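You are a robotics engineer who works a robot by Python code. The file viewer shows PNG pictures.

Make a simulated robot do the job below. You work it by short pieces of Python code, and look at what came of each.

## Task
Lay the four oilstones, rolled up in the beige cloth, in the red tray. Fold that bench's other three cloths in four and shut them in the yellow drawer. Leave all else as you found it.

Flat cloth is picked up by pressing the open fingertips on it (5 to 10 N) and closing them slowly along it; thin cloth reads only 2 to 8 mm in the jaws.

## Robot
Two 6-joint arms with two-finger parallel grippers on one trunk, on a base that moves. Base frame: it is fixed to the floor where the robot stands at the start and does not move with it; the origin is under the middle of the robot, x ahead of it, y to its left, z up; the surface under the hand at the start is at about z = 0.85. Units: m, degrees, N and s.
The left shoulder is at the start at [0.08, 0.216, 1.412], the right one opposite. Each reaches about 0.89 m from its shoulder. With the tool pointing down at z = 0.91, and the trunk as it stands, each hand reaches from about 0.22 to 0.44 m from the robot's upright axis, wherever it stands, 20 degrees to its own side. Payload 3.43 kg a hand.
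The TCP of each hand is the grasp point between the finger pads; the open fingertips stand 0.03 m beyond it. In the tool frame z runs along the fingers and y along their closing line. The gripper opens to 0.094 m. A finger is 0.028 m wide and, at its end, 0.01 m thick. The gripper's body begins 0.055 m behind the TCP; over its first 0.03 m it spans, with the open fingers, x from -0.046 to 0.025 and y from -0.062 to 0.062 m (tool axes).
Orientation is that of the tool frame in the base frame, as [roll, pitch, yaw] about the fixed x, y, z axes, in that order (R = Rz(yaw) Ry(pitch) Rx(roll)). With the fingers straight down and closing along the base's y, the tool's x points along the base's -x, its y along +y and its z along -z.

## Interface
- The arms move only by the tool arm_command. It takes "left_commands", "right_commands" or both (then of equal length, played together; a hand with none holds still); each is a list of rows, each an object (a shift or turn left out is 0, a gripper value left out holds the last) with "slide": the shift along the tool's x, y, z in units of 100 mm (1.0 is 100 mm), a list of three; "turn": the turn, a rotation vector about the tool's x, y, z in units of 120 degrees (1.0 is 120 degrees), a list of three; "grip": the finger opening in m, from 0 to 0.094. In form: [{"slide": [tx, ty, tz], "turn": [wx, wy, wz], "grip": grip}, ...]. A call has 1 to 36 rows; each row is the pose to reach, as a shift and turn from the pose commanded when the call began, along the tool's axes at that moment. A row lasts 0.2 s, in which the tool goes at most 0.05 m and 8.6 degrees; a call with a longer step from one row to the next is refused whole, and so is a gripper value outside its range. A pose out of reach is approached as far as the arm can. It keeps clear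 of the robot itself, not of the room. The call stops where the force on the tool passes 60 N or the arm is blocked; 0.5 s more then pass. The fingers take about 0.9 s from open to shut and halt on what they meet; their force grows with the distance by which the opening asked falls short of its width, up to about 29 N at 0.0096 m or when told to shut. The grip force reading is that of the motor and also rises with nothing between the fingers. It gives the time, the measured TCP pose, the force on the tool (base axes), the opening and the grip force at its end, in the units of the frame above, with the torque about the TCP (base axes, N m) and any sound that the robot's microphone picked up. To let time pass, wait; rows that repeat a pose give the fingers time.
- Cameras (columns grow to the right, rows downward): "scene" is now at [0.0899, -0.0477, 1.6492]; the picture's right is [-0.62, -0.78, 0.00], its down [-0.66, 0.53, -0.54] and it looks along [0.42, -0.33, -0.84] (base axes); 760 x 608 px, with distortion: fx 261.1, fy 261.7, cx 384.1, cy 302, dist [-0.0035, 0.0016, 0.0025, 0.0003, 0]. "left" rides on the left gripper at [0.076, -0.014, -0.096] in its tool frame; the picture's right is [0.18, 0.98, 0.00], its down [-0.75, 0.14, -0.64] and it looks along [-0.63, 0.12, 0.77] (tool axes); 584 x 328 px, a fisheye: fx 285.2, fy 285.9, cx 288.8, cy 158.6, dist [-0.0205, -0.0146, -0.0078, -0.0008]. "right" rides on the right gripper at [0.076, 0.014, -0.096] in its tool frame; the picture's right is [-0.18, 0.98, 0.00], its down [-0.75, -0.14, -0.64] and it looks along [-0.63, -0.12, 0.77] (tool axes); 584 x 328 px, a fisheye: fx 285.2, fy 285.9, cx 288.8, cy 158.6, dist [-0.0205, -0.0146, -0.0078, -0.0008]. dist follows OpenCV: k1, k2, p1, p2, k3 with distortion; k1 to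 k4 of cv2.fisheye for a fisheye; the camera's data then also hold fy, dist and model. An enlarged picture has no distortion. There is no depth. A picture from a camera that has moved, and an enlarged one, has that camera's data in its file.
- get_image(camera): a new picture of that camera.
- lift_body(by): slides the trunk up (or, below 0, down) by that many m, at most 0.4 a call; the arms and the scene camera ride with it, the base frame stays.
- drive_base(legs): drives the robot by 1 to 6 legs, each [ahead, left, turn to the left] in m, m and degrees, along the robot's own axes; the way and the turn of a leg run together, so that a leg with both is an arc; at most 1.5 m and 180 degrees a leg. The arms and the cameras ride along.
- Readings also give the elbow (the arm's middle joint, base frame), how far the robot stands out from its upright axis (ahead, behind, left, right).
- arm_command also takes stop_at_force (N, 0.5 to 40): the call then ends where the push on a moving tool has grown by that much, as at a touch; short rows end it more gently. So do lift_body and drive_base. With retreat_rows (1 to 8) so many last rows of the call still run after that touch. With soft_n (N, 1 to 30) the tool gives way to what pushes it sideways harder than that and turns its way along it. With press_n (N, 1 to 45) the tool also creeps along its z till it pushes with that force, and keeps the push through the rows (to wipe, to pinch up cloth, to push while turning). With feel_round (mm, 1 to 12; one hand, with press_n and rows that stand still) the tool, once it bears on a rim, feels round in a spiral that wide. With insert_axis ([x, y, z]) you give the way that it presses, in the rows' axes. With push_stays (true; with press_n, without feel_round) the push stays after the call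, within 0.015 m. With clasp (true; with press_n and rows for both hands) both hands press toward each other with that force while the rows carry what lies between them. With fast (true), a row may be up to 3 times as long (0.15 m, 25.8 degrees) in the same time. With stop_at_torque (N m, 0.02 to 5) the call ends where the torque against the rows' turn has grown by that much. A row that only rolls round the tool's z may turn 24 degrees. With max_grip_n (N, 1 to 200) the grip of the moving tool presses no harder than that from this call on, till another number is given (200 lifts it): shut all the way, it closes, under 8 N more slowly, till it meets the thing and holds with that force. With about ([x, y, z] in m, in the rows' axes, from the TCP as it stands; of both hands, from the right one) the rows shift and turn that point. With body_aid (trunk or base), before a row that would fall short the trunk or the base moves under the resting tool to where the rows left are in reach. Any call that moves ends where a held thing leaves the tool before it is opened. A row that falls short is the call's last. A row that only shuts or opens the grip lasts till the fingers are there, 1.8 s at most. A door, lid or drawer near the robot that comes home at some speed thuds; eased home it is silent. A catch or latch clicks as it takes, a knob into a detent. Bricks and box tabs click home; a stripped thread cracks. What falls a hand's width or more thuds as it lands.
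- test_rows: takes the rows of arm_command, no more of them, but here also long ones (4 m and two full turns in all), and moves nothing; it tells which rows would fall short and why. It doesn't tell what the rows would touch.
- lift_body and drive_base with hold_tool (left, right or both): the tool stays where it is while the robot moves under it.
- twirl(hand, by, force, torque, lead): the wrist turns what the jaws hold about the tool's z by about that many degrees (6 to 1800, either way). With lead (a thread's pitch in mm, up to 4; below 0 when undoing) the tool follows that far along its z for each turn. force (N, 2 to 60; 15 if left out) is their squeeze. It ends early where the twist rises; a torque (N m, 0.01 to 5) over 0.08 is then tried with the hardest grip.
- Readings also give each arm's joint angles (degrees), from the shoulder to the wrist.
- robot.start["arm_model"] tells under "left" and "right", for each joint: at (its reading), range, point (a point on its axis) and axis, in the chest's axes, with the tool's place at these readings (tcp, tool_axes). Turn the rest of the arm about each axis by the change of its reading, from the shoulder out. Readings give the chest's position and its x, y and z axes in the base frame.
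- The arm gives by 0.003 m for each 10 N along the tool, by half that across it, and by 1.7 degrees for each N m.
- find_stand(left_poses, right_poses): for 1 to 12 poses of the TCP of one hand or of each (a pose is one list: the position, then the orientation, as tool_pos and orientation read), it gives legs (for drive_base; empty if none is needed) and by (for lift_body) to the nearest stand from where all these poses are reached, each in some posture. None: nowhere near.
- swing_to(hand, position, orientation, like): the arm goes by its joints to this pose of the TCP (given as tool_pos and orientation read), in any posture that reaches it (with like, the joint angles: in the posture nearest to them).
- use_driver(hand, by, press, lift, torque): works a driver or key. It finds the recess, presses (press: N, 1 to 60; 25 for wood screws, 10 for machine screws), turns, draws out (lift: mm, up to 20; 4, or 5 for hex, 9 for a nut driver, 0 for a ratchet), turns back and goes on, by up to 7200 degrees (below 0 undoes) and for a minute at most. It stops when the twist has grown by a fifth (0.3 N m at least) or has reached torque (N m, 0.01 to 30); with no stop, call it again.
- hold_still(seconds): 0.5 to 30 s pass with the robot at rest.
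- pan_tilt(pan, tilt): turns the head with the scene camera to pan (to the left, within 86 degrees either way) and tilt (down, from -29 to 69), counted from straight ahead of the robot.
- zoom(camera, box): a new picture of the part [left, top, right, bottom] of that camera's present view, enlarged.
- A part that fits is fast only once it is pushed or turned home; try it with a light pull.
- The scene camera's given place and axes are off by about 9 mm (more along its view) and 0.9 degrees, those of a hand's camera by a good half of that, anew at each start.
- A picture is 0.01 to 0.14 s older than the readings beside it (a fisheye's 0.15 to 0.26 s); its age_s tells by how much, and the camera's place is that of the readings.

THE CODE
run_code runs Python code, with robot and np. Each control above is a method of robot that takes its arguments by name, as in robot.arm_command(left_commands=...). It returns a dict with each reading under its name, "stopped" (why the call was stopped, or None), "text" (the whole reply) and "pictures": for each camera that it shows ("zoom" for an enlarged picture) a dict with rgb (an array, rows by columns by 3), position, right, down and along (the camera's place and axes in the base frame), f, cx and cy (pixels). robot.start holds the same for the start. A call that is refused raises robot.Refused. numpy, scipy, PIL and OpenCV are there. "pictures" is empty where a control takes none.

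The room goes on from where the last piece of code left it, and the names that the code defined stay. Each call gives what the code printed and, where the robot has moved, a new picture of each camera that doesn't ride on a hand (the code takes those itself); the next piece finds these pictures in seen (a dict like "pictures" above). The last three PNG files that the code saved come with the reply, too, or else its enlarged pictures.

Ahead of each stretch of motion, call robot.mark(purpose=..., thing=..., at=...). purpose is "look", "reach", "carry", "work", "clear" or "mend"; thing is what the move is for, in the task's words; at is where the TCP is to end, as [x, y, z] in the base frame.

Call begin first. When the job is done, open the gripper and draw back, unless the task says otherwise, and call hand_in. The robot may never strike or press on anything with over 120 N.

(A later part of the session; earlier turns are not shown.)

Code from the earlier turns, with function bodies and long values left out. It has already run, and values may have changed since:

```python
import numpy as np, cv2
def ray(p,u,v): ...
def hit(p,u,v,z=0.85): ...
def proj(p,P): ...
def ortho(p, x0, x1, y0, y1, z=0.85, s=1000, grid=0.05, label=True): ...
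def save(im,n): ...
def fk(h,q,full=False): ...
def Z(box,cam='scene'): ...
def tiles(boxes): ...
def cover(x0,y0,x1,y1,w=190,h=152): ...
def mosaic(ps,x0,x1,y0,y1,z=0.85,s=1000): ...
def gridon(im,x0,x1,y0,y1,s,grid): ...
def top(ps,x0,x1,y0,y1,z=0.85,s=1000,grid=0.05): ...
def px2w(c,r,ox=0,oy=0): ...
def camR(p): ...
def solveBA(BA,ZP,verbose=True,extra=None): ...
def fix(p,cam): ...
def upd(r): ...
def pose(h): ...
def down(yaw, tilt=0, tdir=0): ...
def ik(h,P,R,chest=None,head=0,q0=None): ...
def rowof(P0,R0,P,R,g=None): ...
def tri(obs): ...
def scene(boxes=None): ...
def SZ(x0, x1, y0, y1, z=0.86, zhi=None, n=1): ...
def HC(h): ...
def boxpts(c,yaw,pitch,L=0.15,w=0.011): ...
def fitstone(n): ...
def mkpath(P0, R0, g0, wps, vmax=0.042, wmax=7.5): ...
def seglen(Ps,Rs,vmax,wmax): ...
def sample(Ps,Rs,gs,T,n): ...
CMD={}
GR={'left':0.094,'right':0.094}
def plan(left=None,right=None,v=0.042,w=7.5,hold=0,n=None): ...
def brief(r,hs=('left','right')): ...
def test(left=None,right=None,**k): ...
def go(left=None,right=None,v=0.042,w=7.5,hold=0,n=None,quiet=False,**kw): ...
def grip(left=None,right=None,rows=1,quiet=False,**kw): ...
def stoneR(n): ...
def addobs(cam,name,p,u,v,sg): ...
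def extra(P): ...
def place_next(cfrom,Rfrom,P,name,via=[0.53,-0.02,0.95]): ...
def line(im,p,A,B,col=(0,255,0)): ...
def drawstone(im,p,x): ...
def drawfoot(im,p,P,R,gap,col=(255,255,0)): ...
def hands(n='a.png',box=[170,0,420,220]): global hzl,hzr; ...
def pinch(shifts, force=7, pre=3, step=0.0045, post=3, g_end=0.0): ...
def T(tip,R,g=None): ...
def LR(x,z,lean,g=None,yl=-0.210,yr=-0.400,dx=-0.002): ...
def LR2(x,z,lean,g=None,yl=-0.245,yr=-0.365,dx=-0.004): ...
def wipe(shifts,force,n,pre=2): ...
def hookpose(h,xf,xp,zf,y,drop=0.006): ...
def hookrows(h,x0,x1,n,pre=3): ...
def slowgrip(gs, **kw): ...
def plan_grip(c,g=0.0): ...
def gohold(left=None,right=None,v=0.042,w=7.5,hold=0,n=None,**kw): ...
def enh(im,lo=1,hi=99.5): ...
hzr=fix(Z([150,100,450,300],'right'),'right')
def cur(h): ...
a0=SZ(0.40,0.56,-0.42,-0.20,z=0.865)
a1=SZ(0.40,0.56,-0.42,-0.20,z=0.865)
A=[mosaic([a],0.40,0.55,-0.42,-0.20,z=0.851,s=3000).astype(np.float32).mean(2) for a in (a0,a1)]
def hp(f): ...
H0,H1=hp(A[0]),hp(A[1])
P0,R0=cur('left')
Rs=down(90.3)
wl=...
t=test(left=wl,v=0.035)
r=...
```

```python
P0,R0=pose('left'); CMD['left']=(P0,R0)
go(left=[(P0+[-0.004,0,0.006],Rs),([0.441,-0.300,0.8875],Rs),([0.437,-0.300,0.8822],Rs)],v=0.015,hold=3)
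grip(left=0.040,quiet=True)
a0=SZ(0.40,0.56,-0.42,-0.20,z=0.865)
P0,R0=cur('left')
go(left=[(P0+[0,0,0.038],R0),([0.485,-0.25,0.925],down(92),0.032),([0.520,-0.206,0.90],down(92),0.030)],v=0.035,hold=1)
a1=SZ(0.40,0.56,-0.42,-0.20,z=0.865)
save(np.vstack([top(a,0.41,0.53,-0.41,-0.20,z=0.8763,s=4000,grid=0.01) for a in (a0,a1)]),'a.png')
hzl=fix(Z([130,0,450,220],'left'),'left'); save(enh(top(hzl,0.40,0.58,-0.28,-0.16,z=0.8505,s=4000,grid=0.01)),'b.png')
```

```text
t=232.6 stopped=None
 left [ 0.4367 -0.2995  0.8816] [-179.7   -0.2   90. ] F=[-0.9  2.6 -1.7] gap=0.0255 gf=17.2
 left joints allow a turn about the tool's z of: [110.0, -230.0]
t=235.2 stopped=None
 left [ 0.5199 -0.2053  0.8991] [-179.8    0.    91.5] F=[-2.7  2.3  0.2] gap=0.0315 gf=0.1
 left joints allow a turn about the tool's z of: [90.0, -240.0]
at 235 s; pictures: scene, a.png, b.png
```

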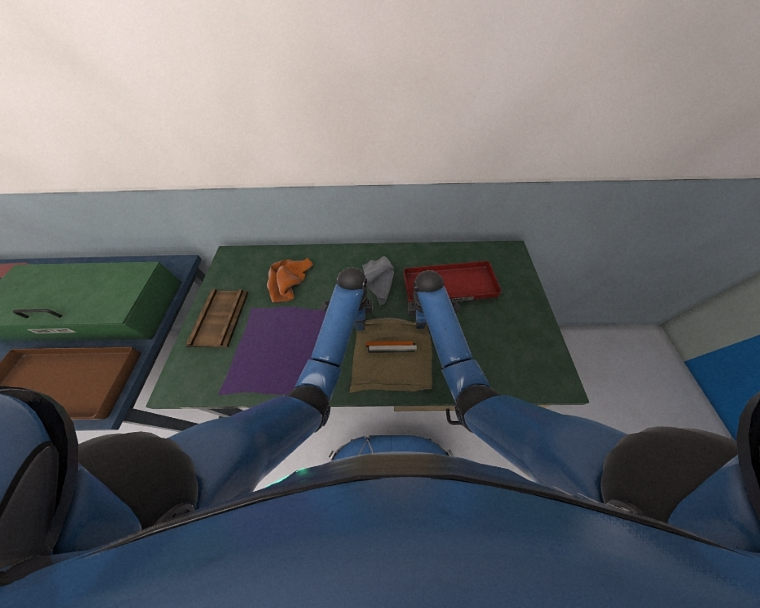

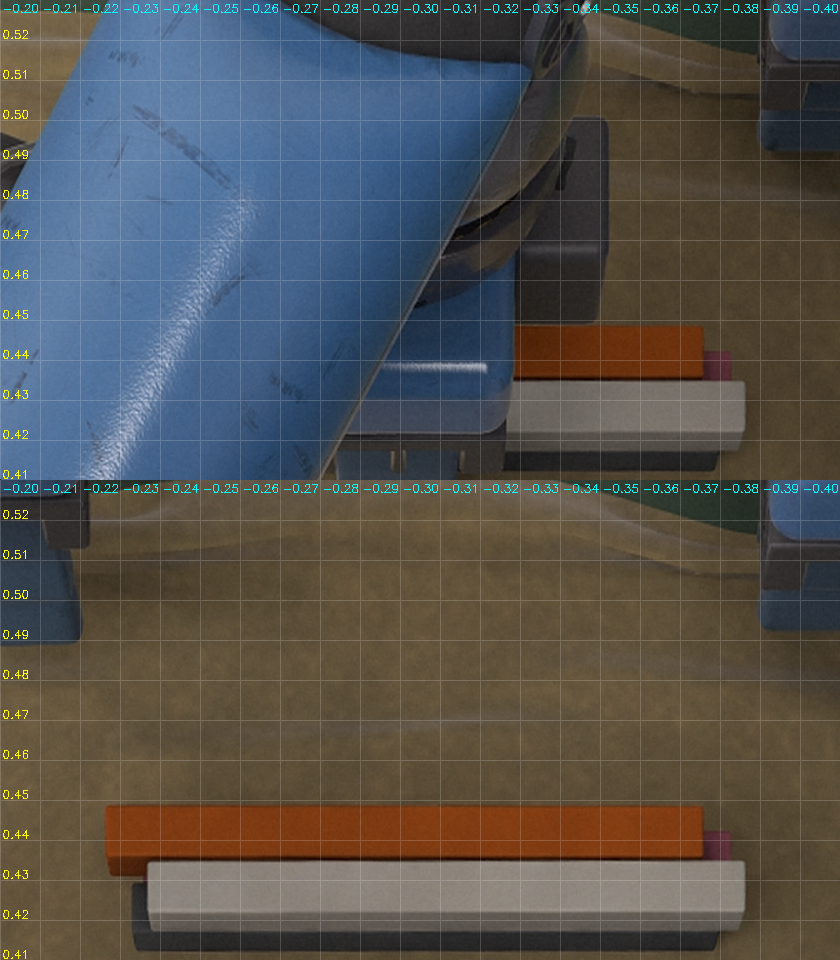

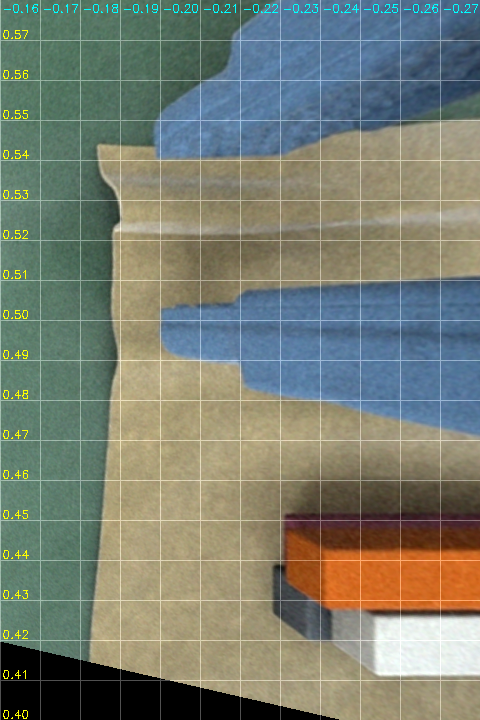

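```python
robot.mark(purpose='work',thing='beige cloth',at=[0.513,-0.206,0.881])
go(left=[([0.5245,-0.205,0.884],down(92),0.029)],v=0.02,quiet=True)
pinch({'left':[-0.012,0,0]},force=6,pre=1,step=0.005,post=1)
hands(box=[130,0,450,220])
a1=SZ(0.40,0.56,-0.42,-0.20,z=0.865); save(top(a1,0.41,0.55,-0.41,-0.20,z=0.8763,s=4000,grid=0.01),'b.png')
```

```text
t=238.7 stopped=None
 left [ 0.513  -0.2051  0.8814] [179.9   0.   92. ] F=[1.  2.8 4.2] gap=0.0072 gf=9.2
 left joints allow a turn about the tool's z of: [90.0, -240.0]
at 239 s; pictures: scene, a.png, b.png
```

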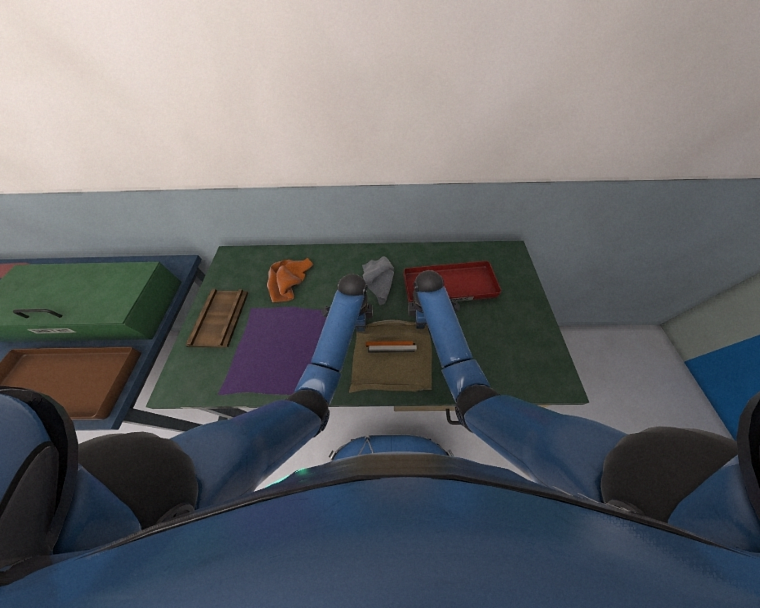

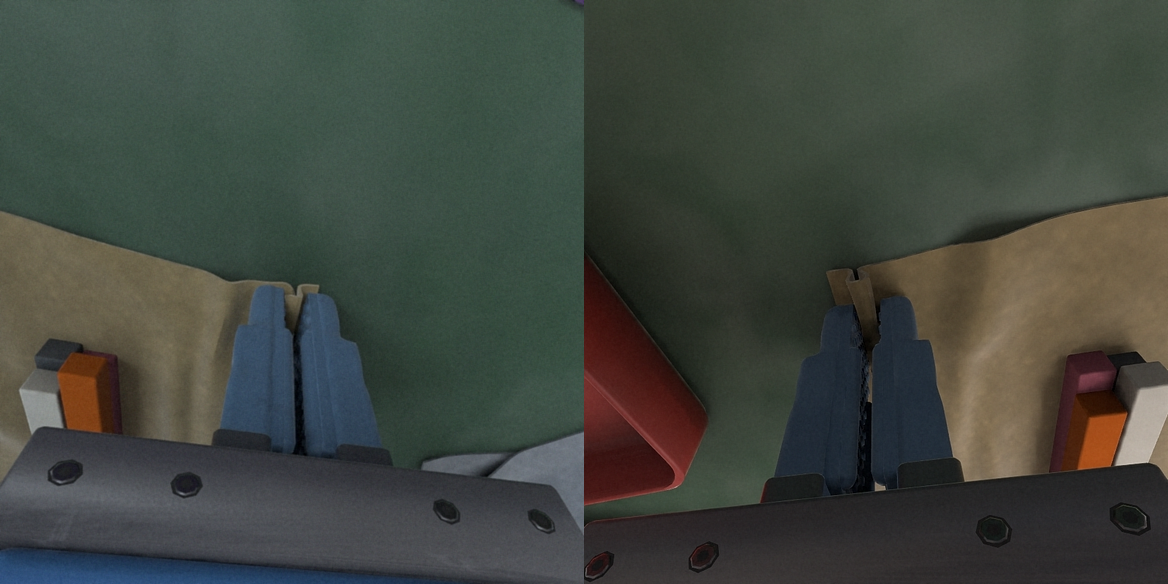

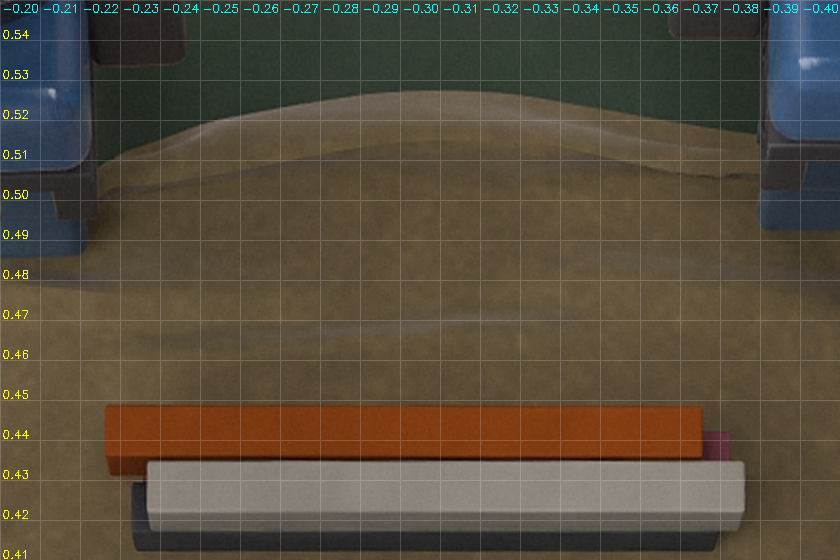

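```python
W={}
for h,L,yaw in [('left',0.0595,92),('right',0.0655,-90.3)]:
    y0=pose(h)[0][1]; w=[]; xf=0.450
    for ph,lean in [(28,4),(58,14),(88,25),(122,35),(155,42),(180,45)]:
        a=np.radians(ph)
        if ph<=90: x=xf+(L-0.003)*np.cos(a)+0.003; z=0.852+(L-0.003)*np.sin(a)
        else: x=xf+(L-0.028)*np.cos(a); z=0.878+(L-0.028)*np.sin(a)
        w.append(T([x,y0,z],down(yaw,lean,0)))
    W[h]=w; print(h,w[-1][0])
t=test(left=W['left'],right=W['right'],v=0.014,w=5)
if 'short' not in t['text']:
    robot.mark(purpose='work',thing='beige cloth',at=list(W['left'][-1][0]))
    gohold(left=W['left'],right=W['right'],v=0.014,w=5,hold=1)
    hands(box=[130,0,450,220])
    s=SZ(0.38,0.52,-0.44,-0.17,z=0.865); save(s['rgb'],'b.png')
```

```text
left [ 0.3973 -0.2051  0.8992]
right [ 0.3913 -0.4076  0.8992]
15 rows: every row is in reach
t=242.2 stopped=None
 left [ 0.3971 -0.2051  0.8987] [135.2   1.3  91.3] F=[-1.7  2.4  0.9] gap=0.0027 gf=29.0
 right [ 0.3909 -0.4082  0.8996] [-135.3    0.2  -89.9] F=[-0.1 -0.3  0.7] gap=0.0072 gf=7.5
 left joints allow a turn about the tool's z of: [120.0, -220.0]
 right joints allow a turn about the tool's z of: [220.0, -120.0]
at 242 s; pictures: scene, a.png, b.png
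```

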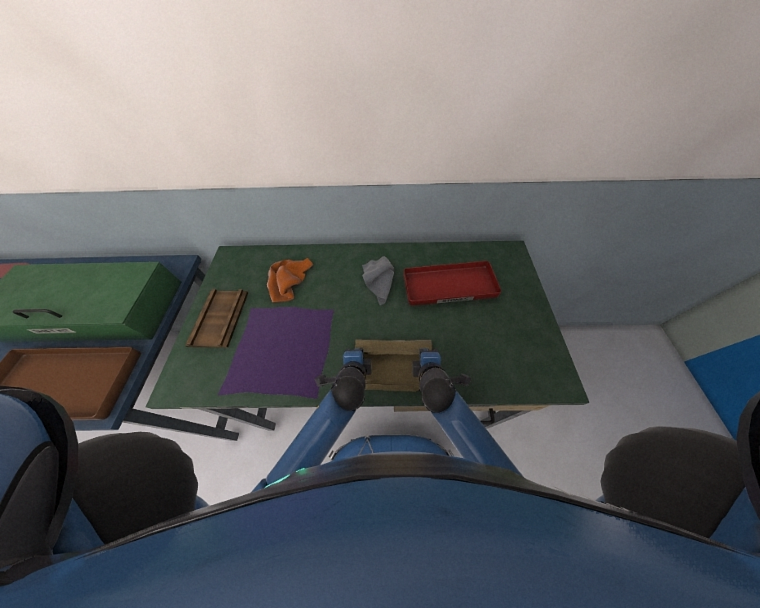

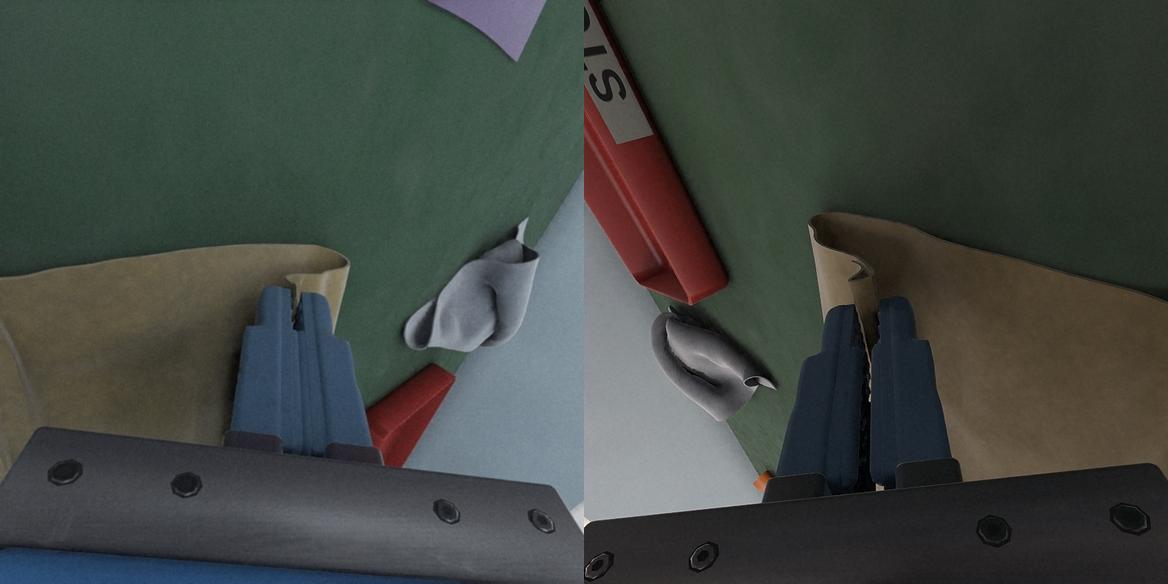

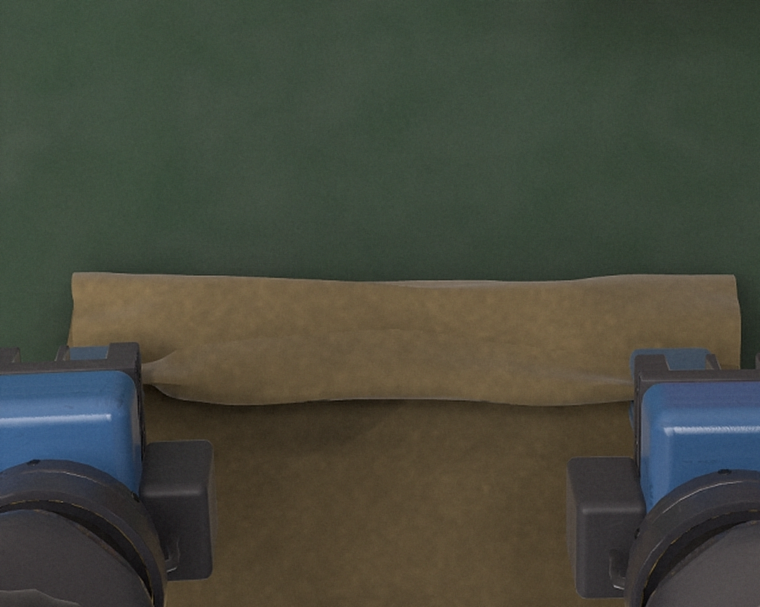

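```python
gohold(left=[T([0.4185,-0.205,0.867],down(92,48,0))],right=[T([0.4135,-0.408,0.866],down(-90.3,48,0))],v=0.005)
grip(left=0.013,right=0.014,quiet=True)
Pl,Rl=cur('left'); Pr,Rr=cur('right')
robot.mark(purpose='reach',thing='beige cloth',at=[0.325,-0.225,0.882])
go(left=[(Pl+[-0.028,0,0.002],Rl,0.014),(Pl+[-0.05,-0.005,0.022],down(91,30,0),0.02),([0.327,-0.222,0.91],down(90),0.032)],
   right=[(Pr+[-0.028,0,0.002],Rr,0.014),(Pr+[-0.05,0.01,0.022],down(-90,30,0),0.02),([0.322,-0.368,0.91],down(-90),0.032)],v=0.025,hold=1)
hands(box=[130,0,450,220])
s=SZ(0.26,0.52,-0.47,-0.14); save(top(s,0.26,0.50,-0.47,-0.14,z=0.86,s=3000,grid=0.02),'c.png')
save(enh(np.hstack([top(hzl,0.27,0.40,-0.28,-0.16,z=0.8505,s=4500,grid=0.01),top(hzr,0.27,0.40,-0.44,-0.32,z=0.8505,s=4500,grid=0.01)])),'b.png')
```

```text
t=243.5 stopped=None
 left [ 0.3959 -0.205   0.8866] [132.5   1.4  91.2] F=[-1.2  1.7 -0.1] gap=0.0027 gf=29.1
 right [ 0.3903 -0.4087  0.8867] [-132.2    0.2  -89.8] F=[-0.4 -0.2  2.6] gap=0.0068 gf=6.4
 left joints allow a turn about the tool's z of: [130.0, -210.0]
 right joints allow a turn about the tool's z of: [210.0, -130.0]
t=246.5 stopped=None
 left [ 0.3267 -0.2217  0.9106] [179.7   0.   90. ] F=[-1.2  3.2 -0.5] gap=0.0315 gf=0.1
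 right [ 0.3209 -0.3688  0.9107] [179.9  -0.1 -89.5] F=[0.8 1.2 0.1] gap=0.0312 gf=0.0
 left joints allow a turn about the tool's z of: [110.0, -230.0]
 right joints allow a turn about the tool's z of: [230.0, -110.0]
at 247 s; pictures: scene, a.png, c.png, b.png
```

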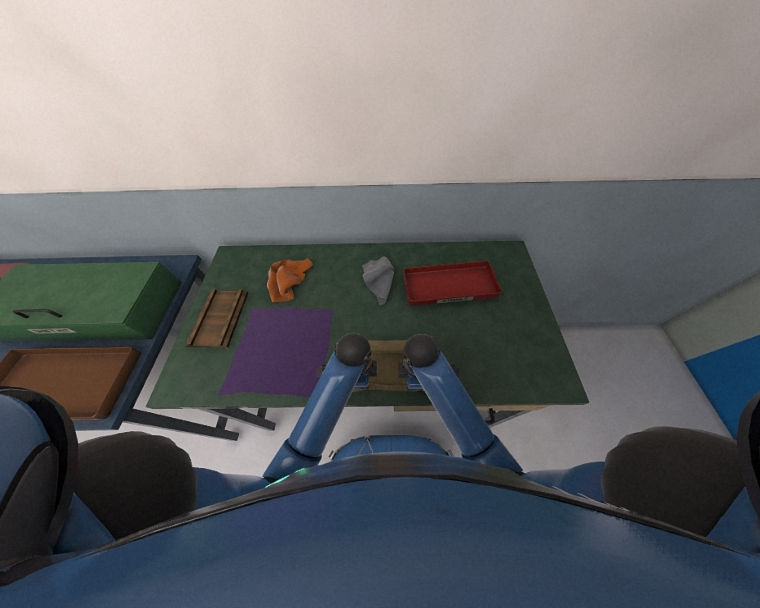

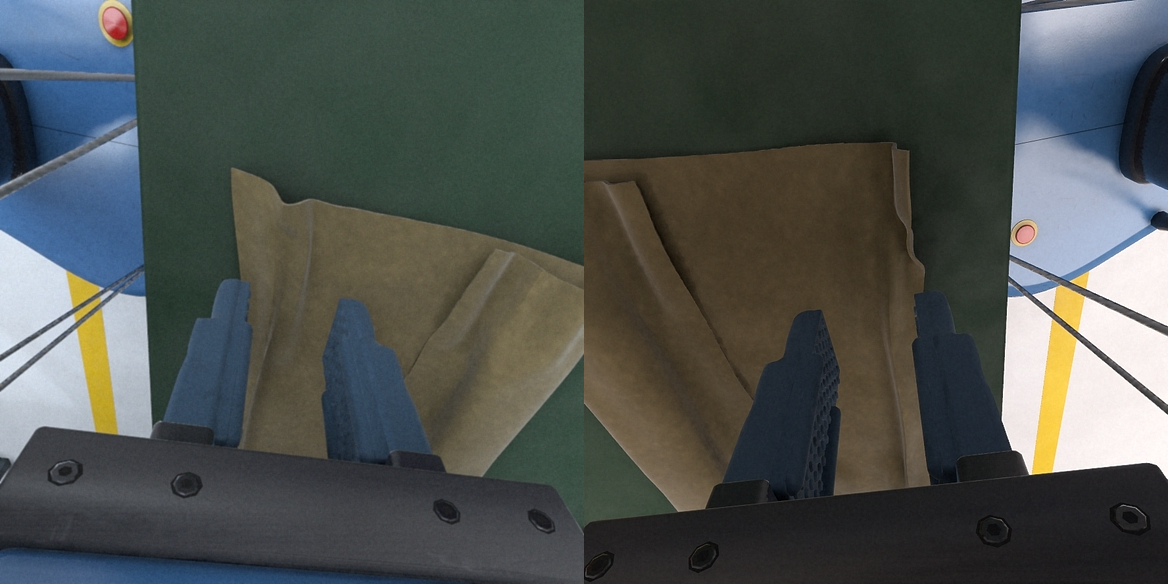

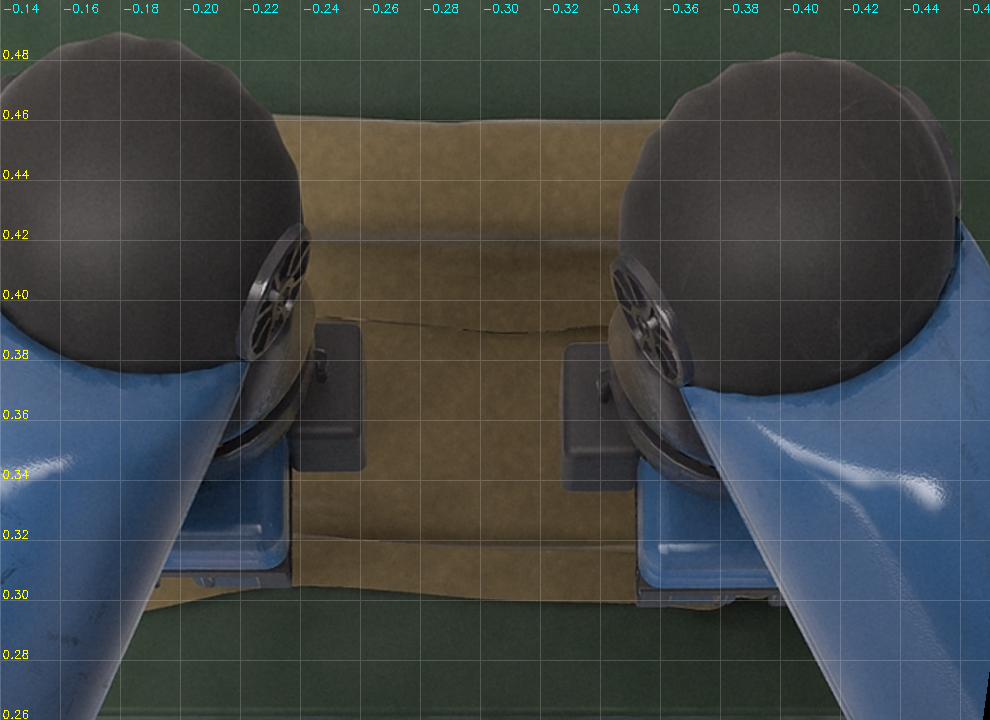

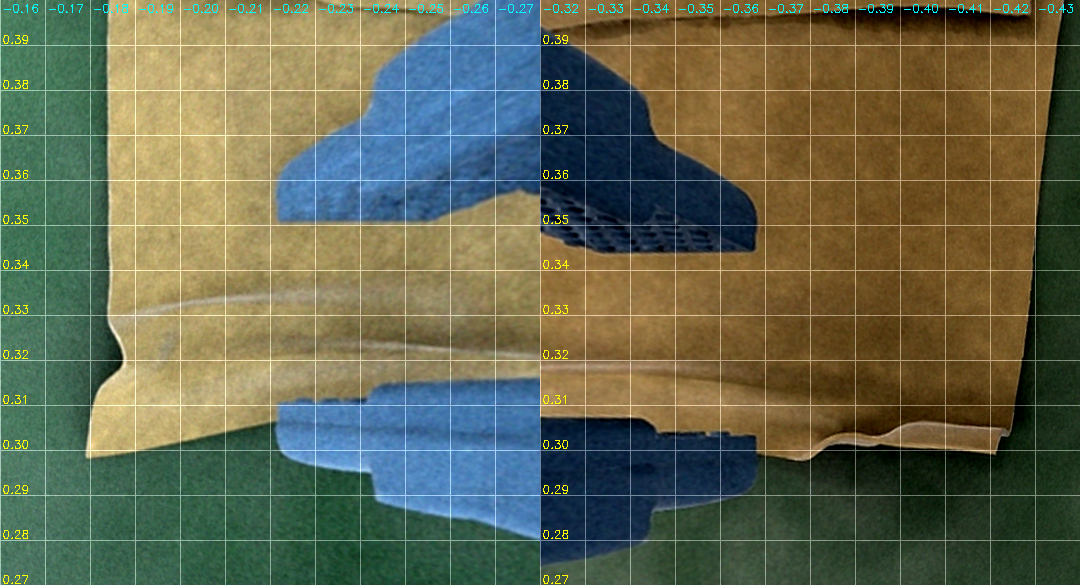

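```python
robot.mark(purpose='work',thing='beige cloth',at=[0.34,-0.222,0.881])
go(left=[([0.3265,-0.222,0.8845],down(90),0.028)],right=[([0.319,-0.366,0.8845],down(-91),0.028)],v=0.02,quiet=True)
pinch({'left':[0.012,0,0],'right':[0.012,0,0]},force=6,pre=1,step=0.005,post=1)
hands(box=[130,0,450,220])
s=SZ(0.26,0.52,-0.47,-0.14); save(top(s,0.26,0.50,-0.47,-0.14,z=0.86,s=3000,grid=0.02),'c.png')
```

```text
t=254.6 stopped=None
 left [ 0.3376 -0.2225  0.8813] [179.8   0.1  90. ] F=[-2.8  2.2  7.1] gap=0.0027 gf=28.8
 right [ 0.3308 -0.3657  0.8815] [179.9   0.4 -90.9] F=[0.  2.8 5.8] gap=0.0023 gf=29.0
 left joints allow a turn about the tool's z of: [110.0, -230.0]
 right joints allow a turn about the tool's z of: [230.0, -110.0]
at 255 s; pictures: scene, a.png, c.png
```

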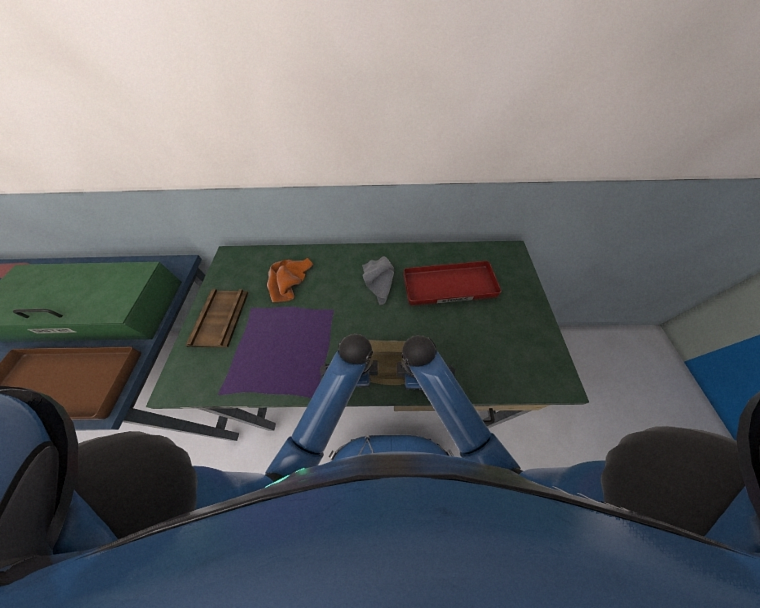

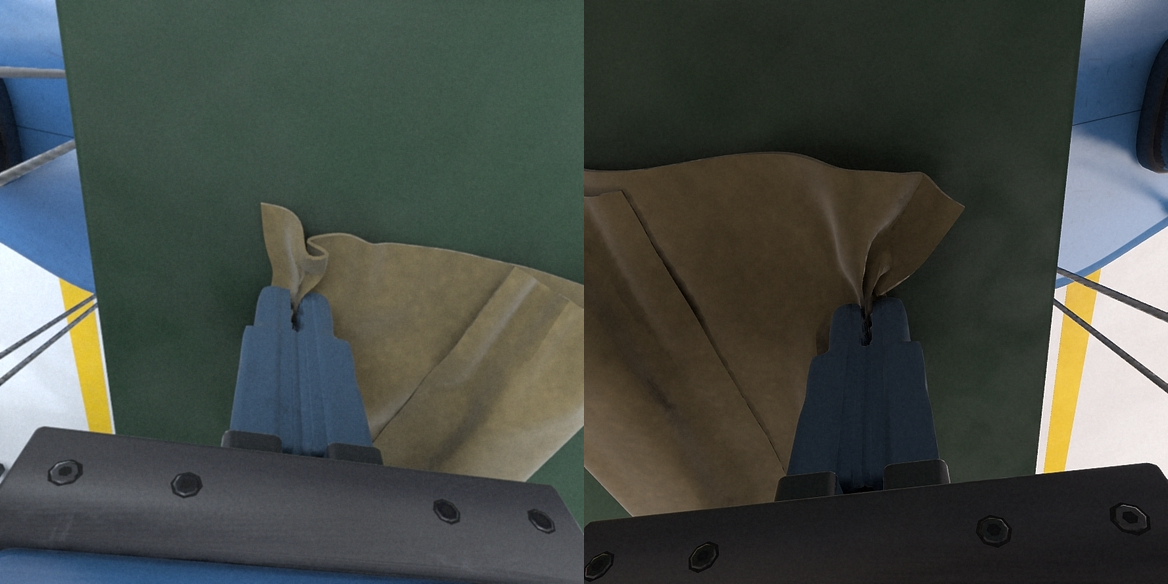

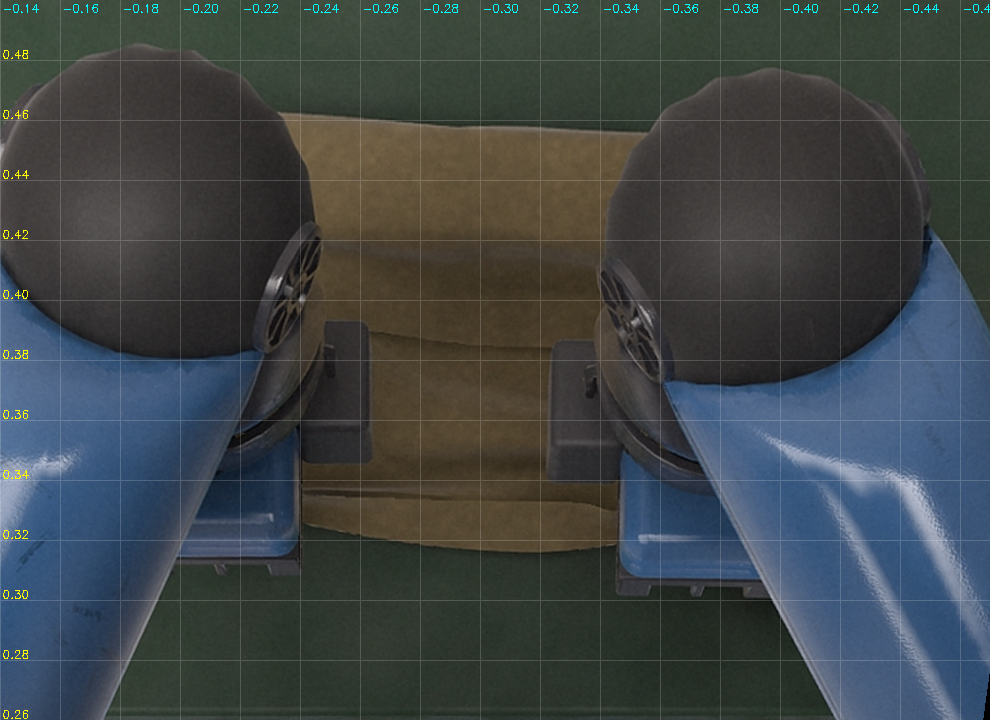

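```python
W={}
for h,xp,L,yaw in [('left',0.423,0.084,90),('right',0.419,0.087,-91)]:
    y0=pose(h)[0][1]; w=[]
    for ph,lean in [(155,2),(125,8),(95,10),(62,8),(30,2),(2,-3)]:
        a=np.radians(ph)
        if ph>=90: x=xp-0.003+(L-0.005)*np.cos(a); z=0.852+(L-0.005)*np.sin(a)
        else: x=xp-0.002+(L-0.033)*np.cos(a); z=0.881+(L-0.033)*np.sin(a)
        w.append(T([x,y0,z],down(yaw,lean,0)))
    rr=L-0.063; w.append(T([xp+0.028+rr*np.cos(0.65),y0,0.880-rr*np.sin(0.65)],down(yaw,-6,0)))
    W[h]=w; print(h,w[-1][0])
t=test(left=W['left'],right=W['right'],v=0.018,w=5)
if 'short' not in t['text']:
    gohold(left=W['left'],right=W['right'],v=0.018,w=5,hold=1)
    hands(box=[130,0,450,220])
    s=SZ(0.38,0.54,-0.45,-0.16,z=0.865); save(s['rgb'],'b.png')
```

```text
left [ 0.4709 -0.2225  0.8971]
right [ 0.4692 -0.3657  0.8953]
15 rows: every row is in reach
t=258.3 stopped=None
 left [ 0.4717 -0.2219  0.897 ] [-174.3    0.4   89.7] F=[-1.6 -0.9  0.6] gap=0.0027 gf=29.0
 right [ 0.4698 -0.3662  0.8955] [174.1  -0.3 -91.1] F=[1.9 4.  1.3] gap=0.0023 gf=28.9
 left joints allow a turn about the tool's z of: [100.0, -240.0]
 right joints allow a turn about the tool's z of: [240.0, -100.0]
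at 259 s; pictures: scene, a.png, b.png
```

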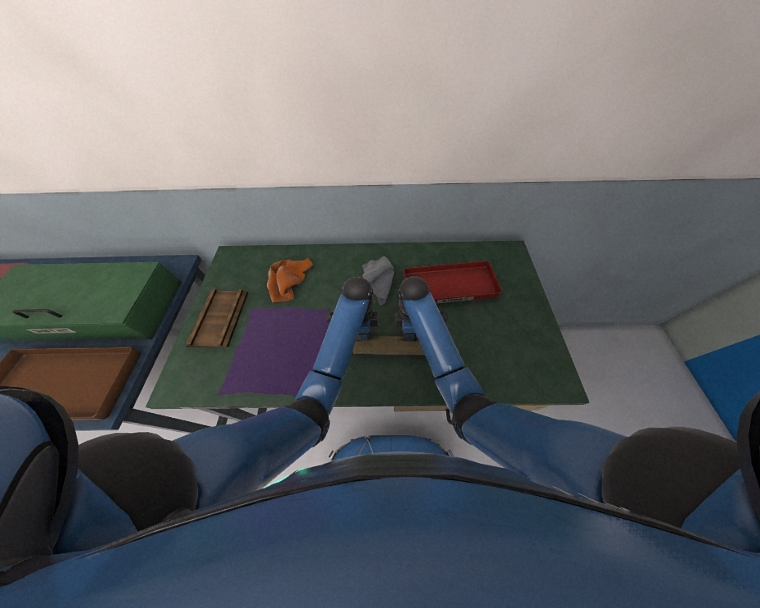

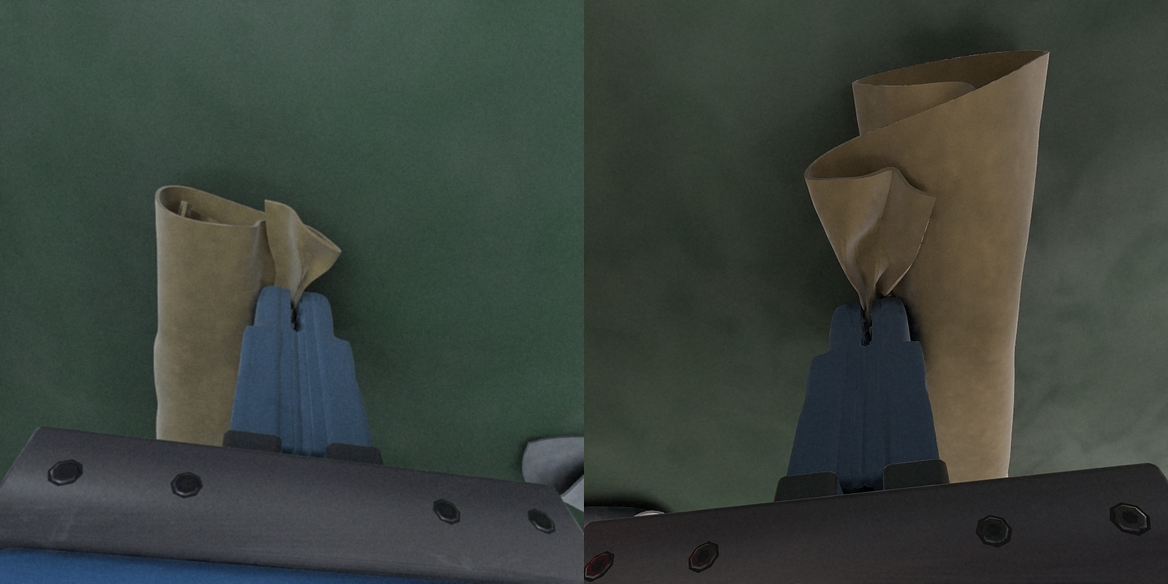

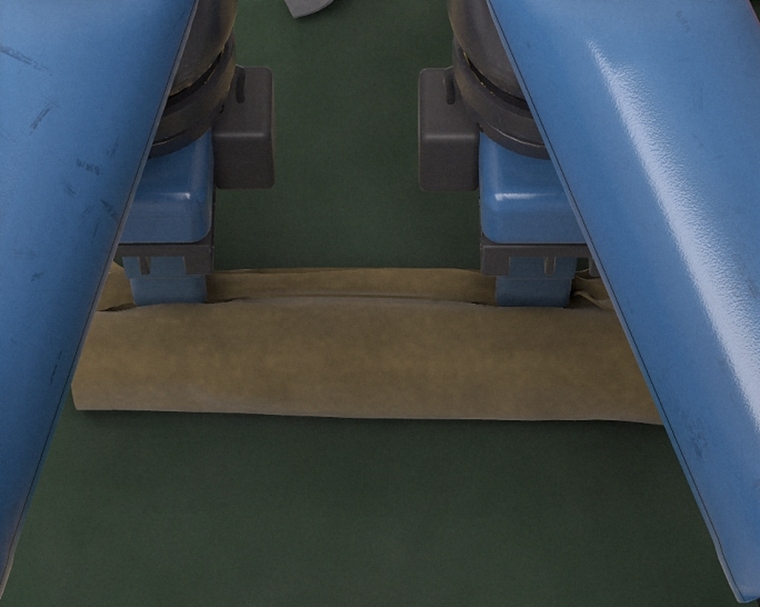

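```python
gohold(left=[T([0.4725,-0.222,0.864],down(90,-6,0))],right=[T([0.4715,-0.366,0.863],down(-91,-6,0))],v=0.004)
grip(left=0.012,right=0.012,quiet=True)
Pl,Rl=cur('left'); Pr,Rr=cur('right')
robot.mark(purpose='clear',thing='beige cloth',at=[0.50,-0.10,0.945])
wl=[(Pl+[0.012,0,-0.004],Rl,0.014),(Pl+[0.036,0,-0.005],Rl,0.016),(Pl+[0.045,0.01,0.03],Rl,0.024),([0.50,-0.10,0.945],down(100),0.03)]
wr=[(Pr+[0.012,0,-0.003],Rr,0.014),(Pr+[0.036,0,-0.004],Rr,0.016),(Pr+[0.045,0,0.032],Rr,0.03),([0.445,-0.335,0.94],down(-91),0.07)]
go(left=wl,right=wr,v=0.025,hold=1)
hands(box=[130,0,450,220])
s=SZ(0.36,0.56,-0.47,-0.14); save(top(s,0.38,0.54,-0.47,-0.14,z=0.86,s=3000,grid=0.02),'b.png')
save(enh(top(hzr,0.38,0.54,-0.45,-0.16,z=0.86,s=3000,grid=0.02)),'c.png')
```

```text
t=259.5 stopped=None
 left [ 0.4763 -0.2214  0.8942] [-173.8    0.2   89.7] F=[-1.9 -2.3  1.5] gap=0.0027 gf=28.9
 right [ 0.476  -0.3666  0.8934] [174.2  -0.2 -91.1] F=[1.5 5.5 0.8] gap=0.0023 gf=28.7
 left joints allow a turn about the tool's z of: [100.0, -240.0]
 right joints allow a turn about the tool's z of: [240.0, -100.0]
t=263.4 stopped=None
 left [ 0.5004 -0.1005  0.9452] [179.8   0.1  99.6] F=[-2.2  2.8  2.2] gap=0.0289 gf=0.1
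 right [ 0.4453 -0.3356  0.9406] [179.7   0.  -91.1] F=[ 2.8  1.6 -0.5] gap=0.0699 gf=0.0
 left joints allow a turn about the tool's z of: [90.0, -250.0]
 right joints allow a turn about the tool's z of: [230.0, -110.0]
at 263 s; pictures: scene, a.png, b.png, c.png
```

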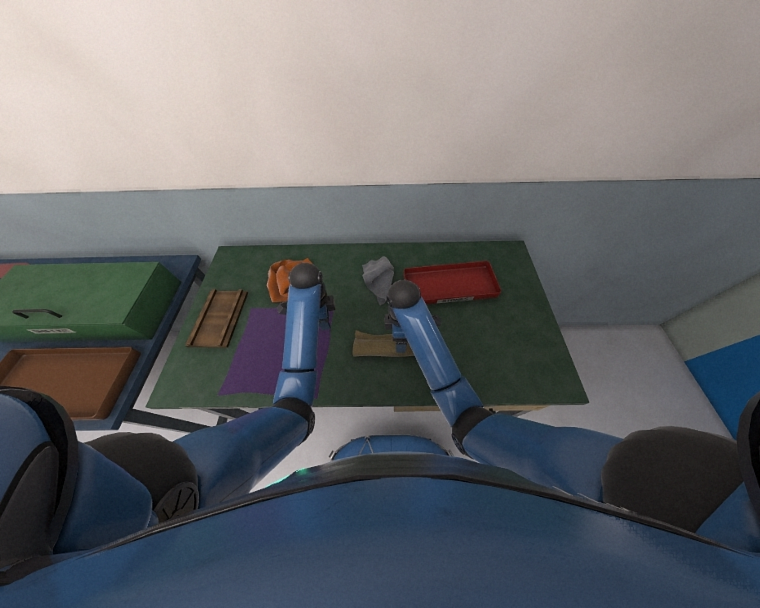

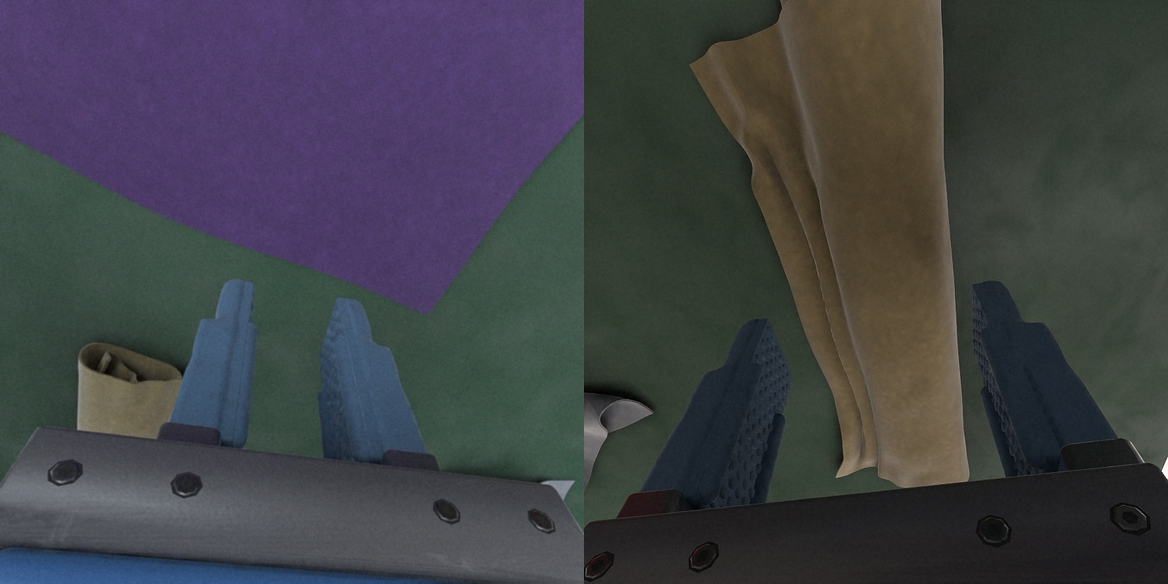

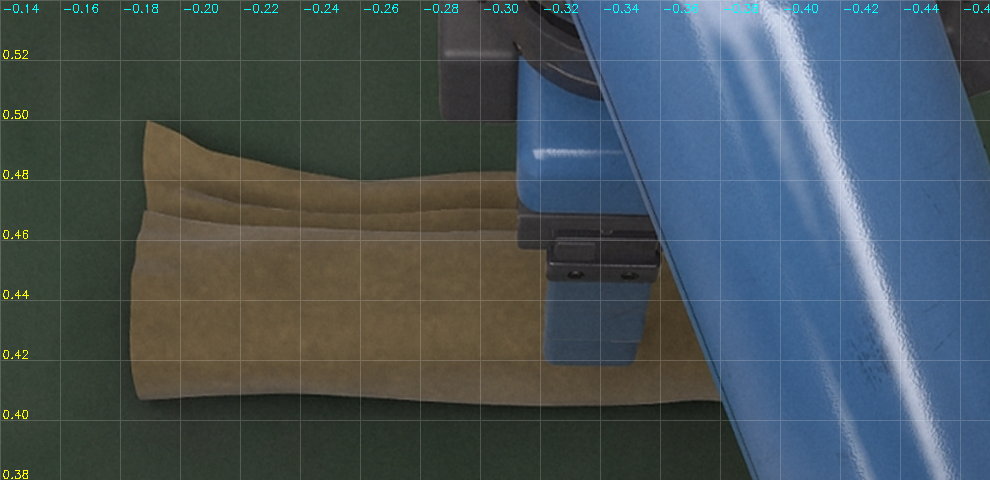

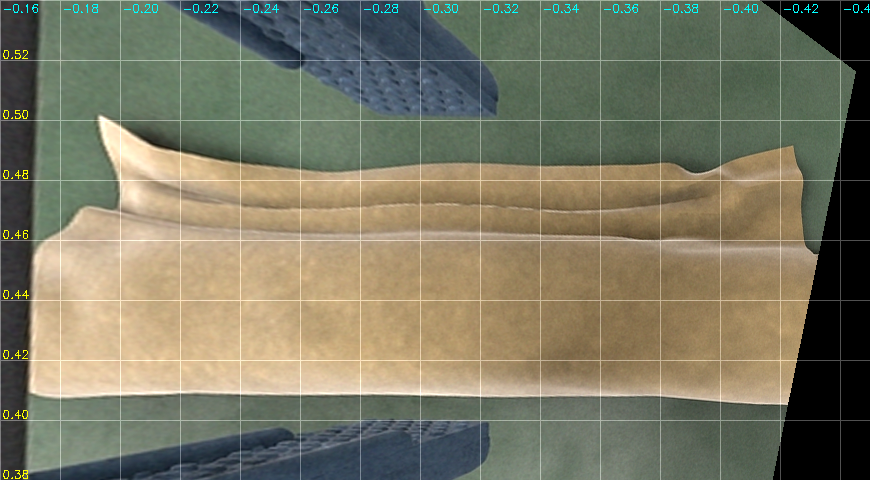

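```python
def sweep(pA,pB,x0,x1,y0,y1,zs,s=2000,win=15,sig=1.0):
    best=None; costs=[]
    for z in zs:
        a=mosaic(pA,x0,x1,y0,y1,z,s).astype(np.float32).mean(2); b=mosaic(pB,x0,x1,y0,y1,z,s).astype(np.float32).mean(2)
        a=cv2.GaussianBlur(a,(0,0),sig)-cv2.GaussianBlur(a,(0,0),6*sig); b=cv2.GaussianBlur(b,(0,0),sig)-cv2.GaussianBlur(b,(0,0),6*sig)
        G=lambda f: cv2.GaussianBlur(f,(0,0),win/2)
        costs.append(G(a*b)/np.sqrt(G(a*a)*G(b*b)+1e-6))
    C=np.array(costs); return np.array(zs)[C.argmax(0)],C.max(0),C
sA=SZ(0.39,0.50,-0.32,-0.19,z=0.865); hB=fix(Z([240,60,360,190],'right'),'right')
zs_=np.arange(0.845,0.895,0.001)
Zm,Cm,C=sweep([sA],[hzr,hB],0.39,0.50,-0.30,-0.22,zs_,s=2000,win=8,sig=1.5)
prof=C[:,:,20:140].mean(2)
for i in range(0,220,8): print(round(0.5-i/2000,3),round(zs_[prof[:,i].argmax()],3),round(prof[:,i].max(),2))
hzl=fix(Z([140,130,260,230],'left'),'left'); save(enh(hzl['rgb']),'a.png')
```

```text
0.5 0.848 0.67
0.496 0.846 0.89
0.492 0.851 0.96
0.488 0.848 0.81
0.484 0.845 0.93
0.48 0.851 0.9
0.476 0.854 0.78
0.472 0.856 0.43
0.468 0.859 0.09
0.464 0.864 0.61
0.46 0.863 0.69
0.456 0.87 0.46
0.452 0.877 0.4
0.448 0.878 0.66
0.444 0.879 0.63
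0.44 0.879 0.61
0.436 0.88 0.68
0.432 0.88 0.63
0.428 0.88 0.6
0.424 0.88 0.61
0.42 0.88 0.58
0.416 0.857 0.85
0.412 0.86 0.89
0.408 0.859 0.73
0.404 0.858 0.9
0.4 0.854 0.8
0.396 0.892 0.16
0.392 0.892 0.45
at 263 s; pictures: a.png
```

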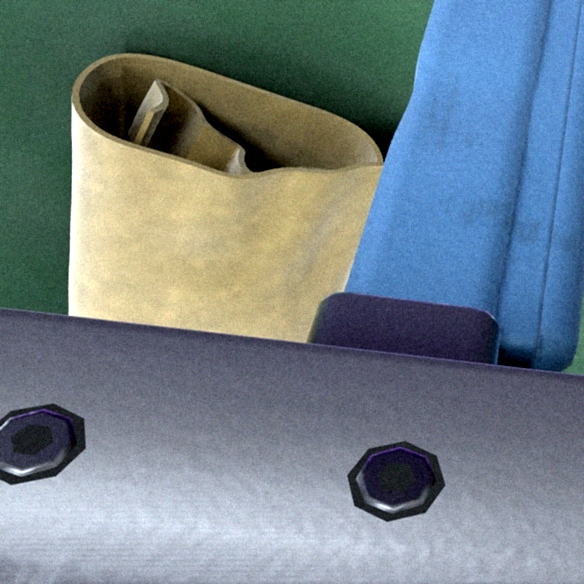

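```python
Rb=down(-90.5); P=np.array([0.4365,-0.306,0.8858])
robot.mark(purpose='reach',thing='roll of oilstones',at=list(P))
go(right=[(P+[0,-0.003,0.035],Rb,0.068),(P,Rb,0.068)],v=0.02,hold=1)
r=upd(robot.arm_command(right_commands=[{'grip':0.0}],max_grip_n=20)); GR['right']=0; brief(r,['right'])
hzr=fix(Z([130,0,450,220],'right'),'right'); save(hzr['rgb'],'a.png')
s=SZ(0.36,0.56,-0.47,-0.14); save(s['rgb'],'b.png')
```

```text
t=264.6 stopped=None
 right [ 0.4368 -0.3057  0.8878] [179.9  -0.1 -90.6] F=[0.4 2.1 3.9] gap=0.0669 gf=0.0
 right joints allow a turn about the tool's z of: [230.0, -110.0]
t=266.9 stopped=None
 right [ 0.4368 -0.3063  0.8864] [179.7  -0.1 -90.6] F=[ 0.4  1.6 -0.8] gap=0.0308 gf=16.9
 right joints allow a turn about the tool's z of: [230.0, -110.0]
at 269 s; pictures: scene, a.png, b.png
```

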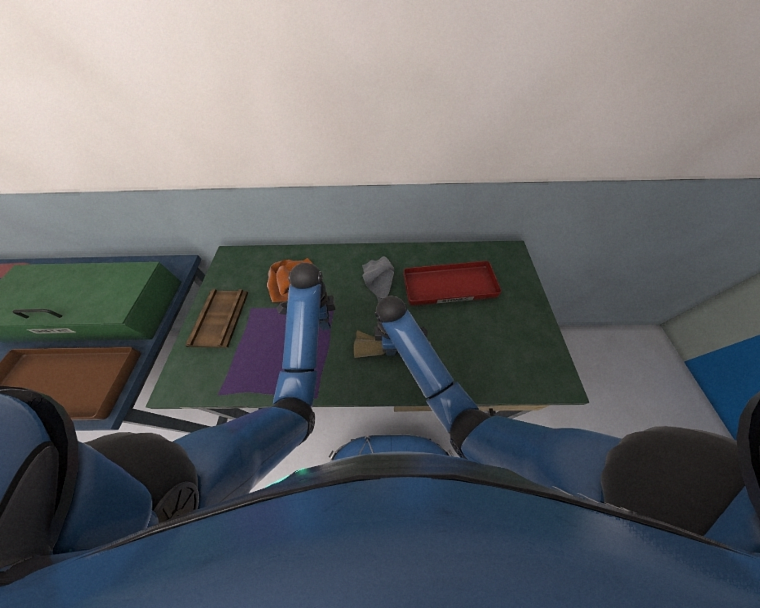

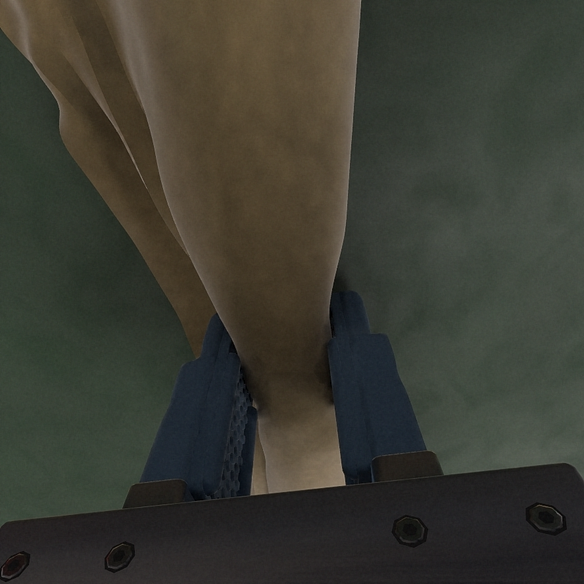

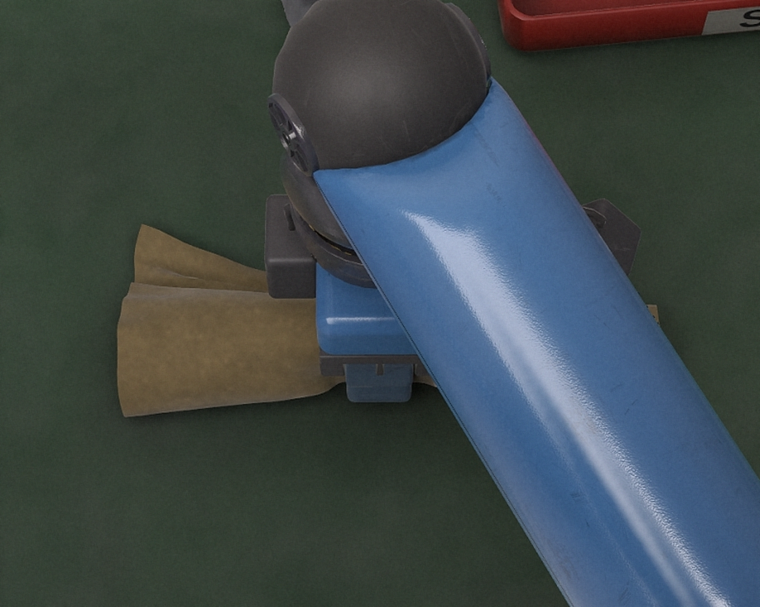

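```python
P0,R0=cur('right')
robot.mark(purpose='carry',thing='roll of oilstones',at=[0.70,-0.535,0.89])
r=go(right=[(P0+[0.004,0,0.018],Rb)],v=0.007,hold=2)
if not r['stopped'] and r['right_finger_gap']>0.026:
    r=go(right=[(P0+[0.03,-0.03,0.064],Rb)],v=0.015,hold=1)
hzr=fix(Z([130,0,450,220],'right'),'right'); save(hzr['rgb'],'a.png')
s=SZ(0.38,0.58,-0.50,-0.17,z=0.90); save(s['rgb'],'b.png')
hzl=fix(Z([150,130,330,260],'left'),'left'); save(enh(hzl['rgb']),'c.png')
```

```text
t=270.7 stopped=None
 right [ 0.4405 -0.3059  0.9042] [179.9   0.  -90.6] F=[ 0.3  1.1 -1.6] gap=0.0266 gf=17.1
 right joints allow a turn about the tool's z of: [230.0, -110.0]
t=272.6 stopped=None
 right [ 0.4665 -0.3361  0.95  ] [179.9  -0.3 -90.6] F=[-0.1  0.8 -2. ] gap=0.0217 gf=17.0
 right joints allow a turn about the tool's z of: [230.0, -100.0]
at 273 s; pictures: scene, a.png, b.png, c.png
```

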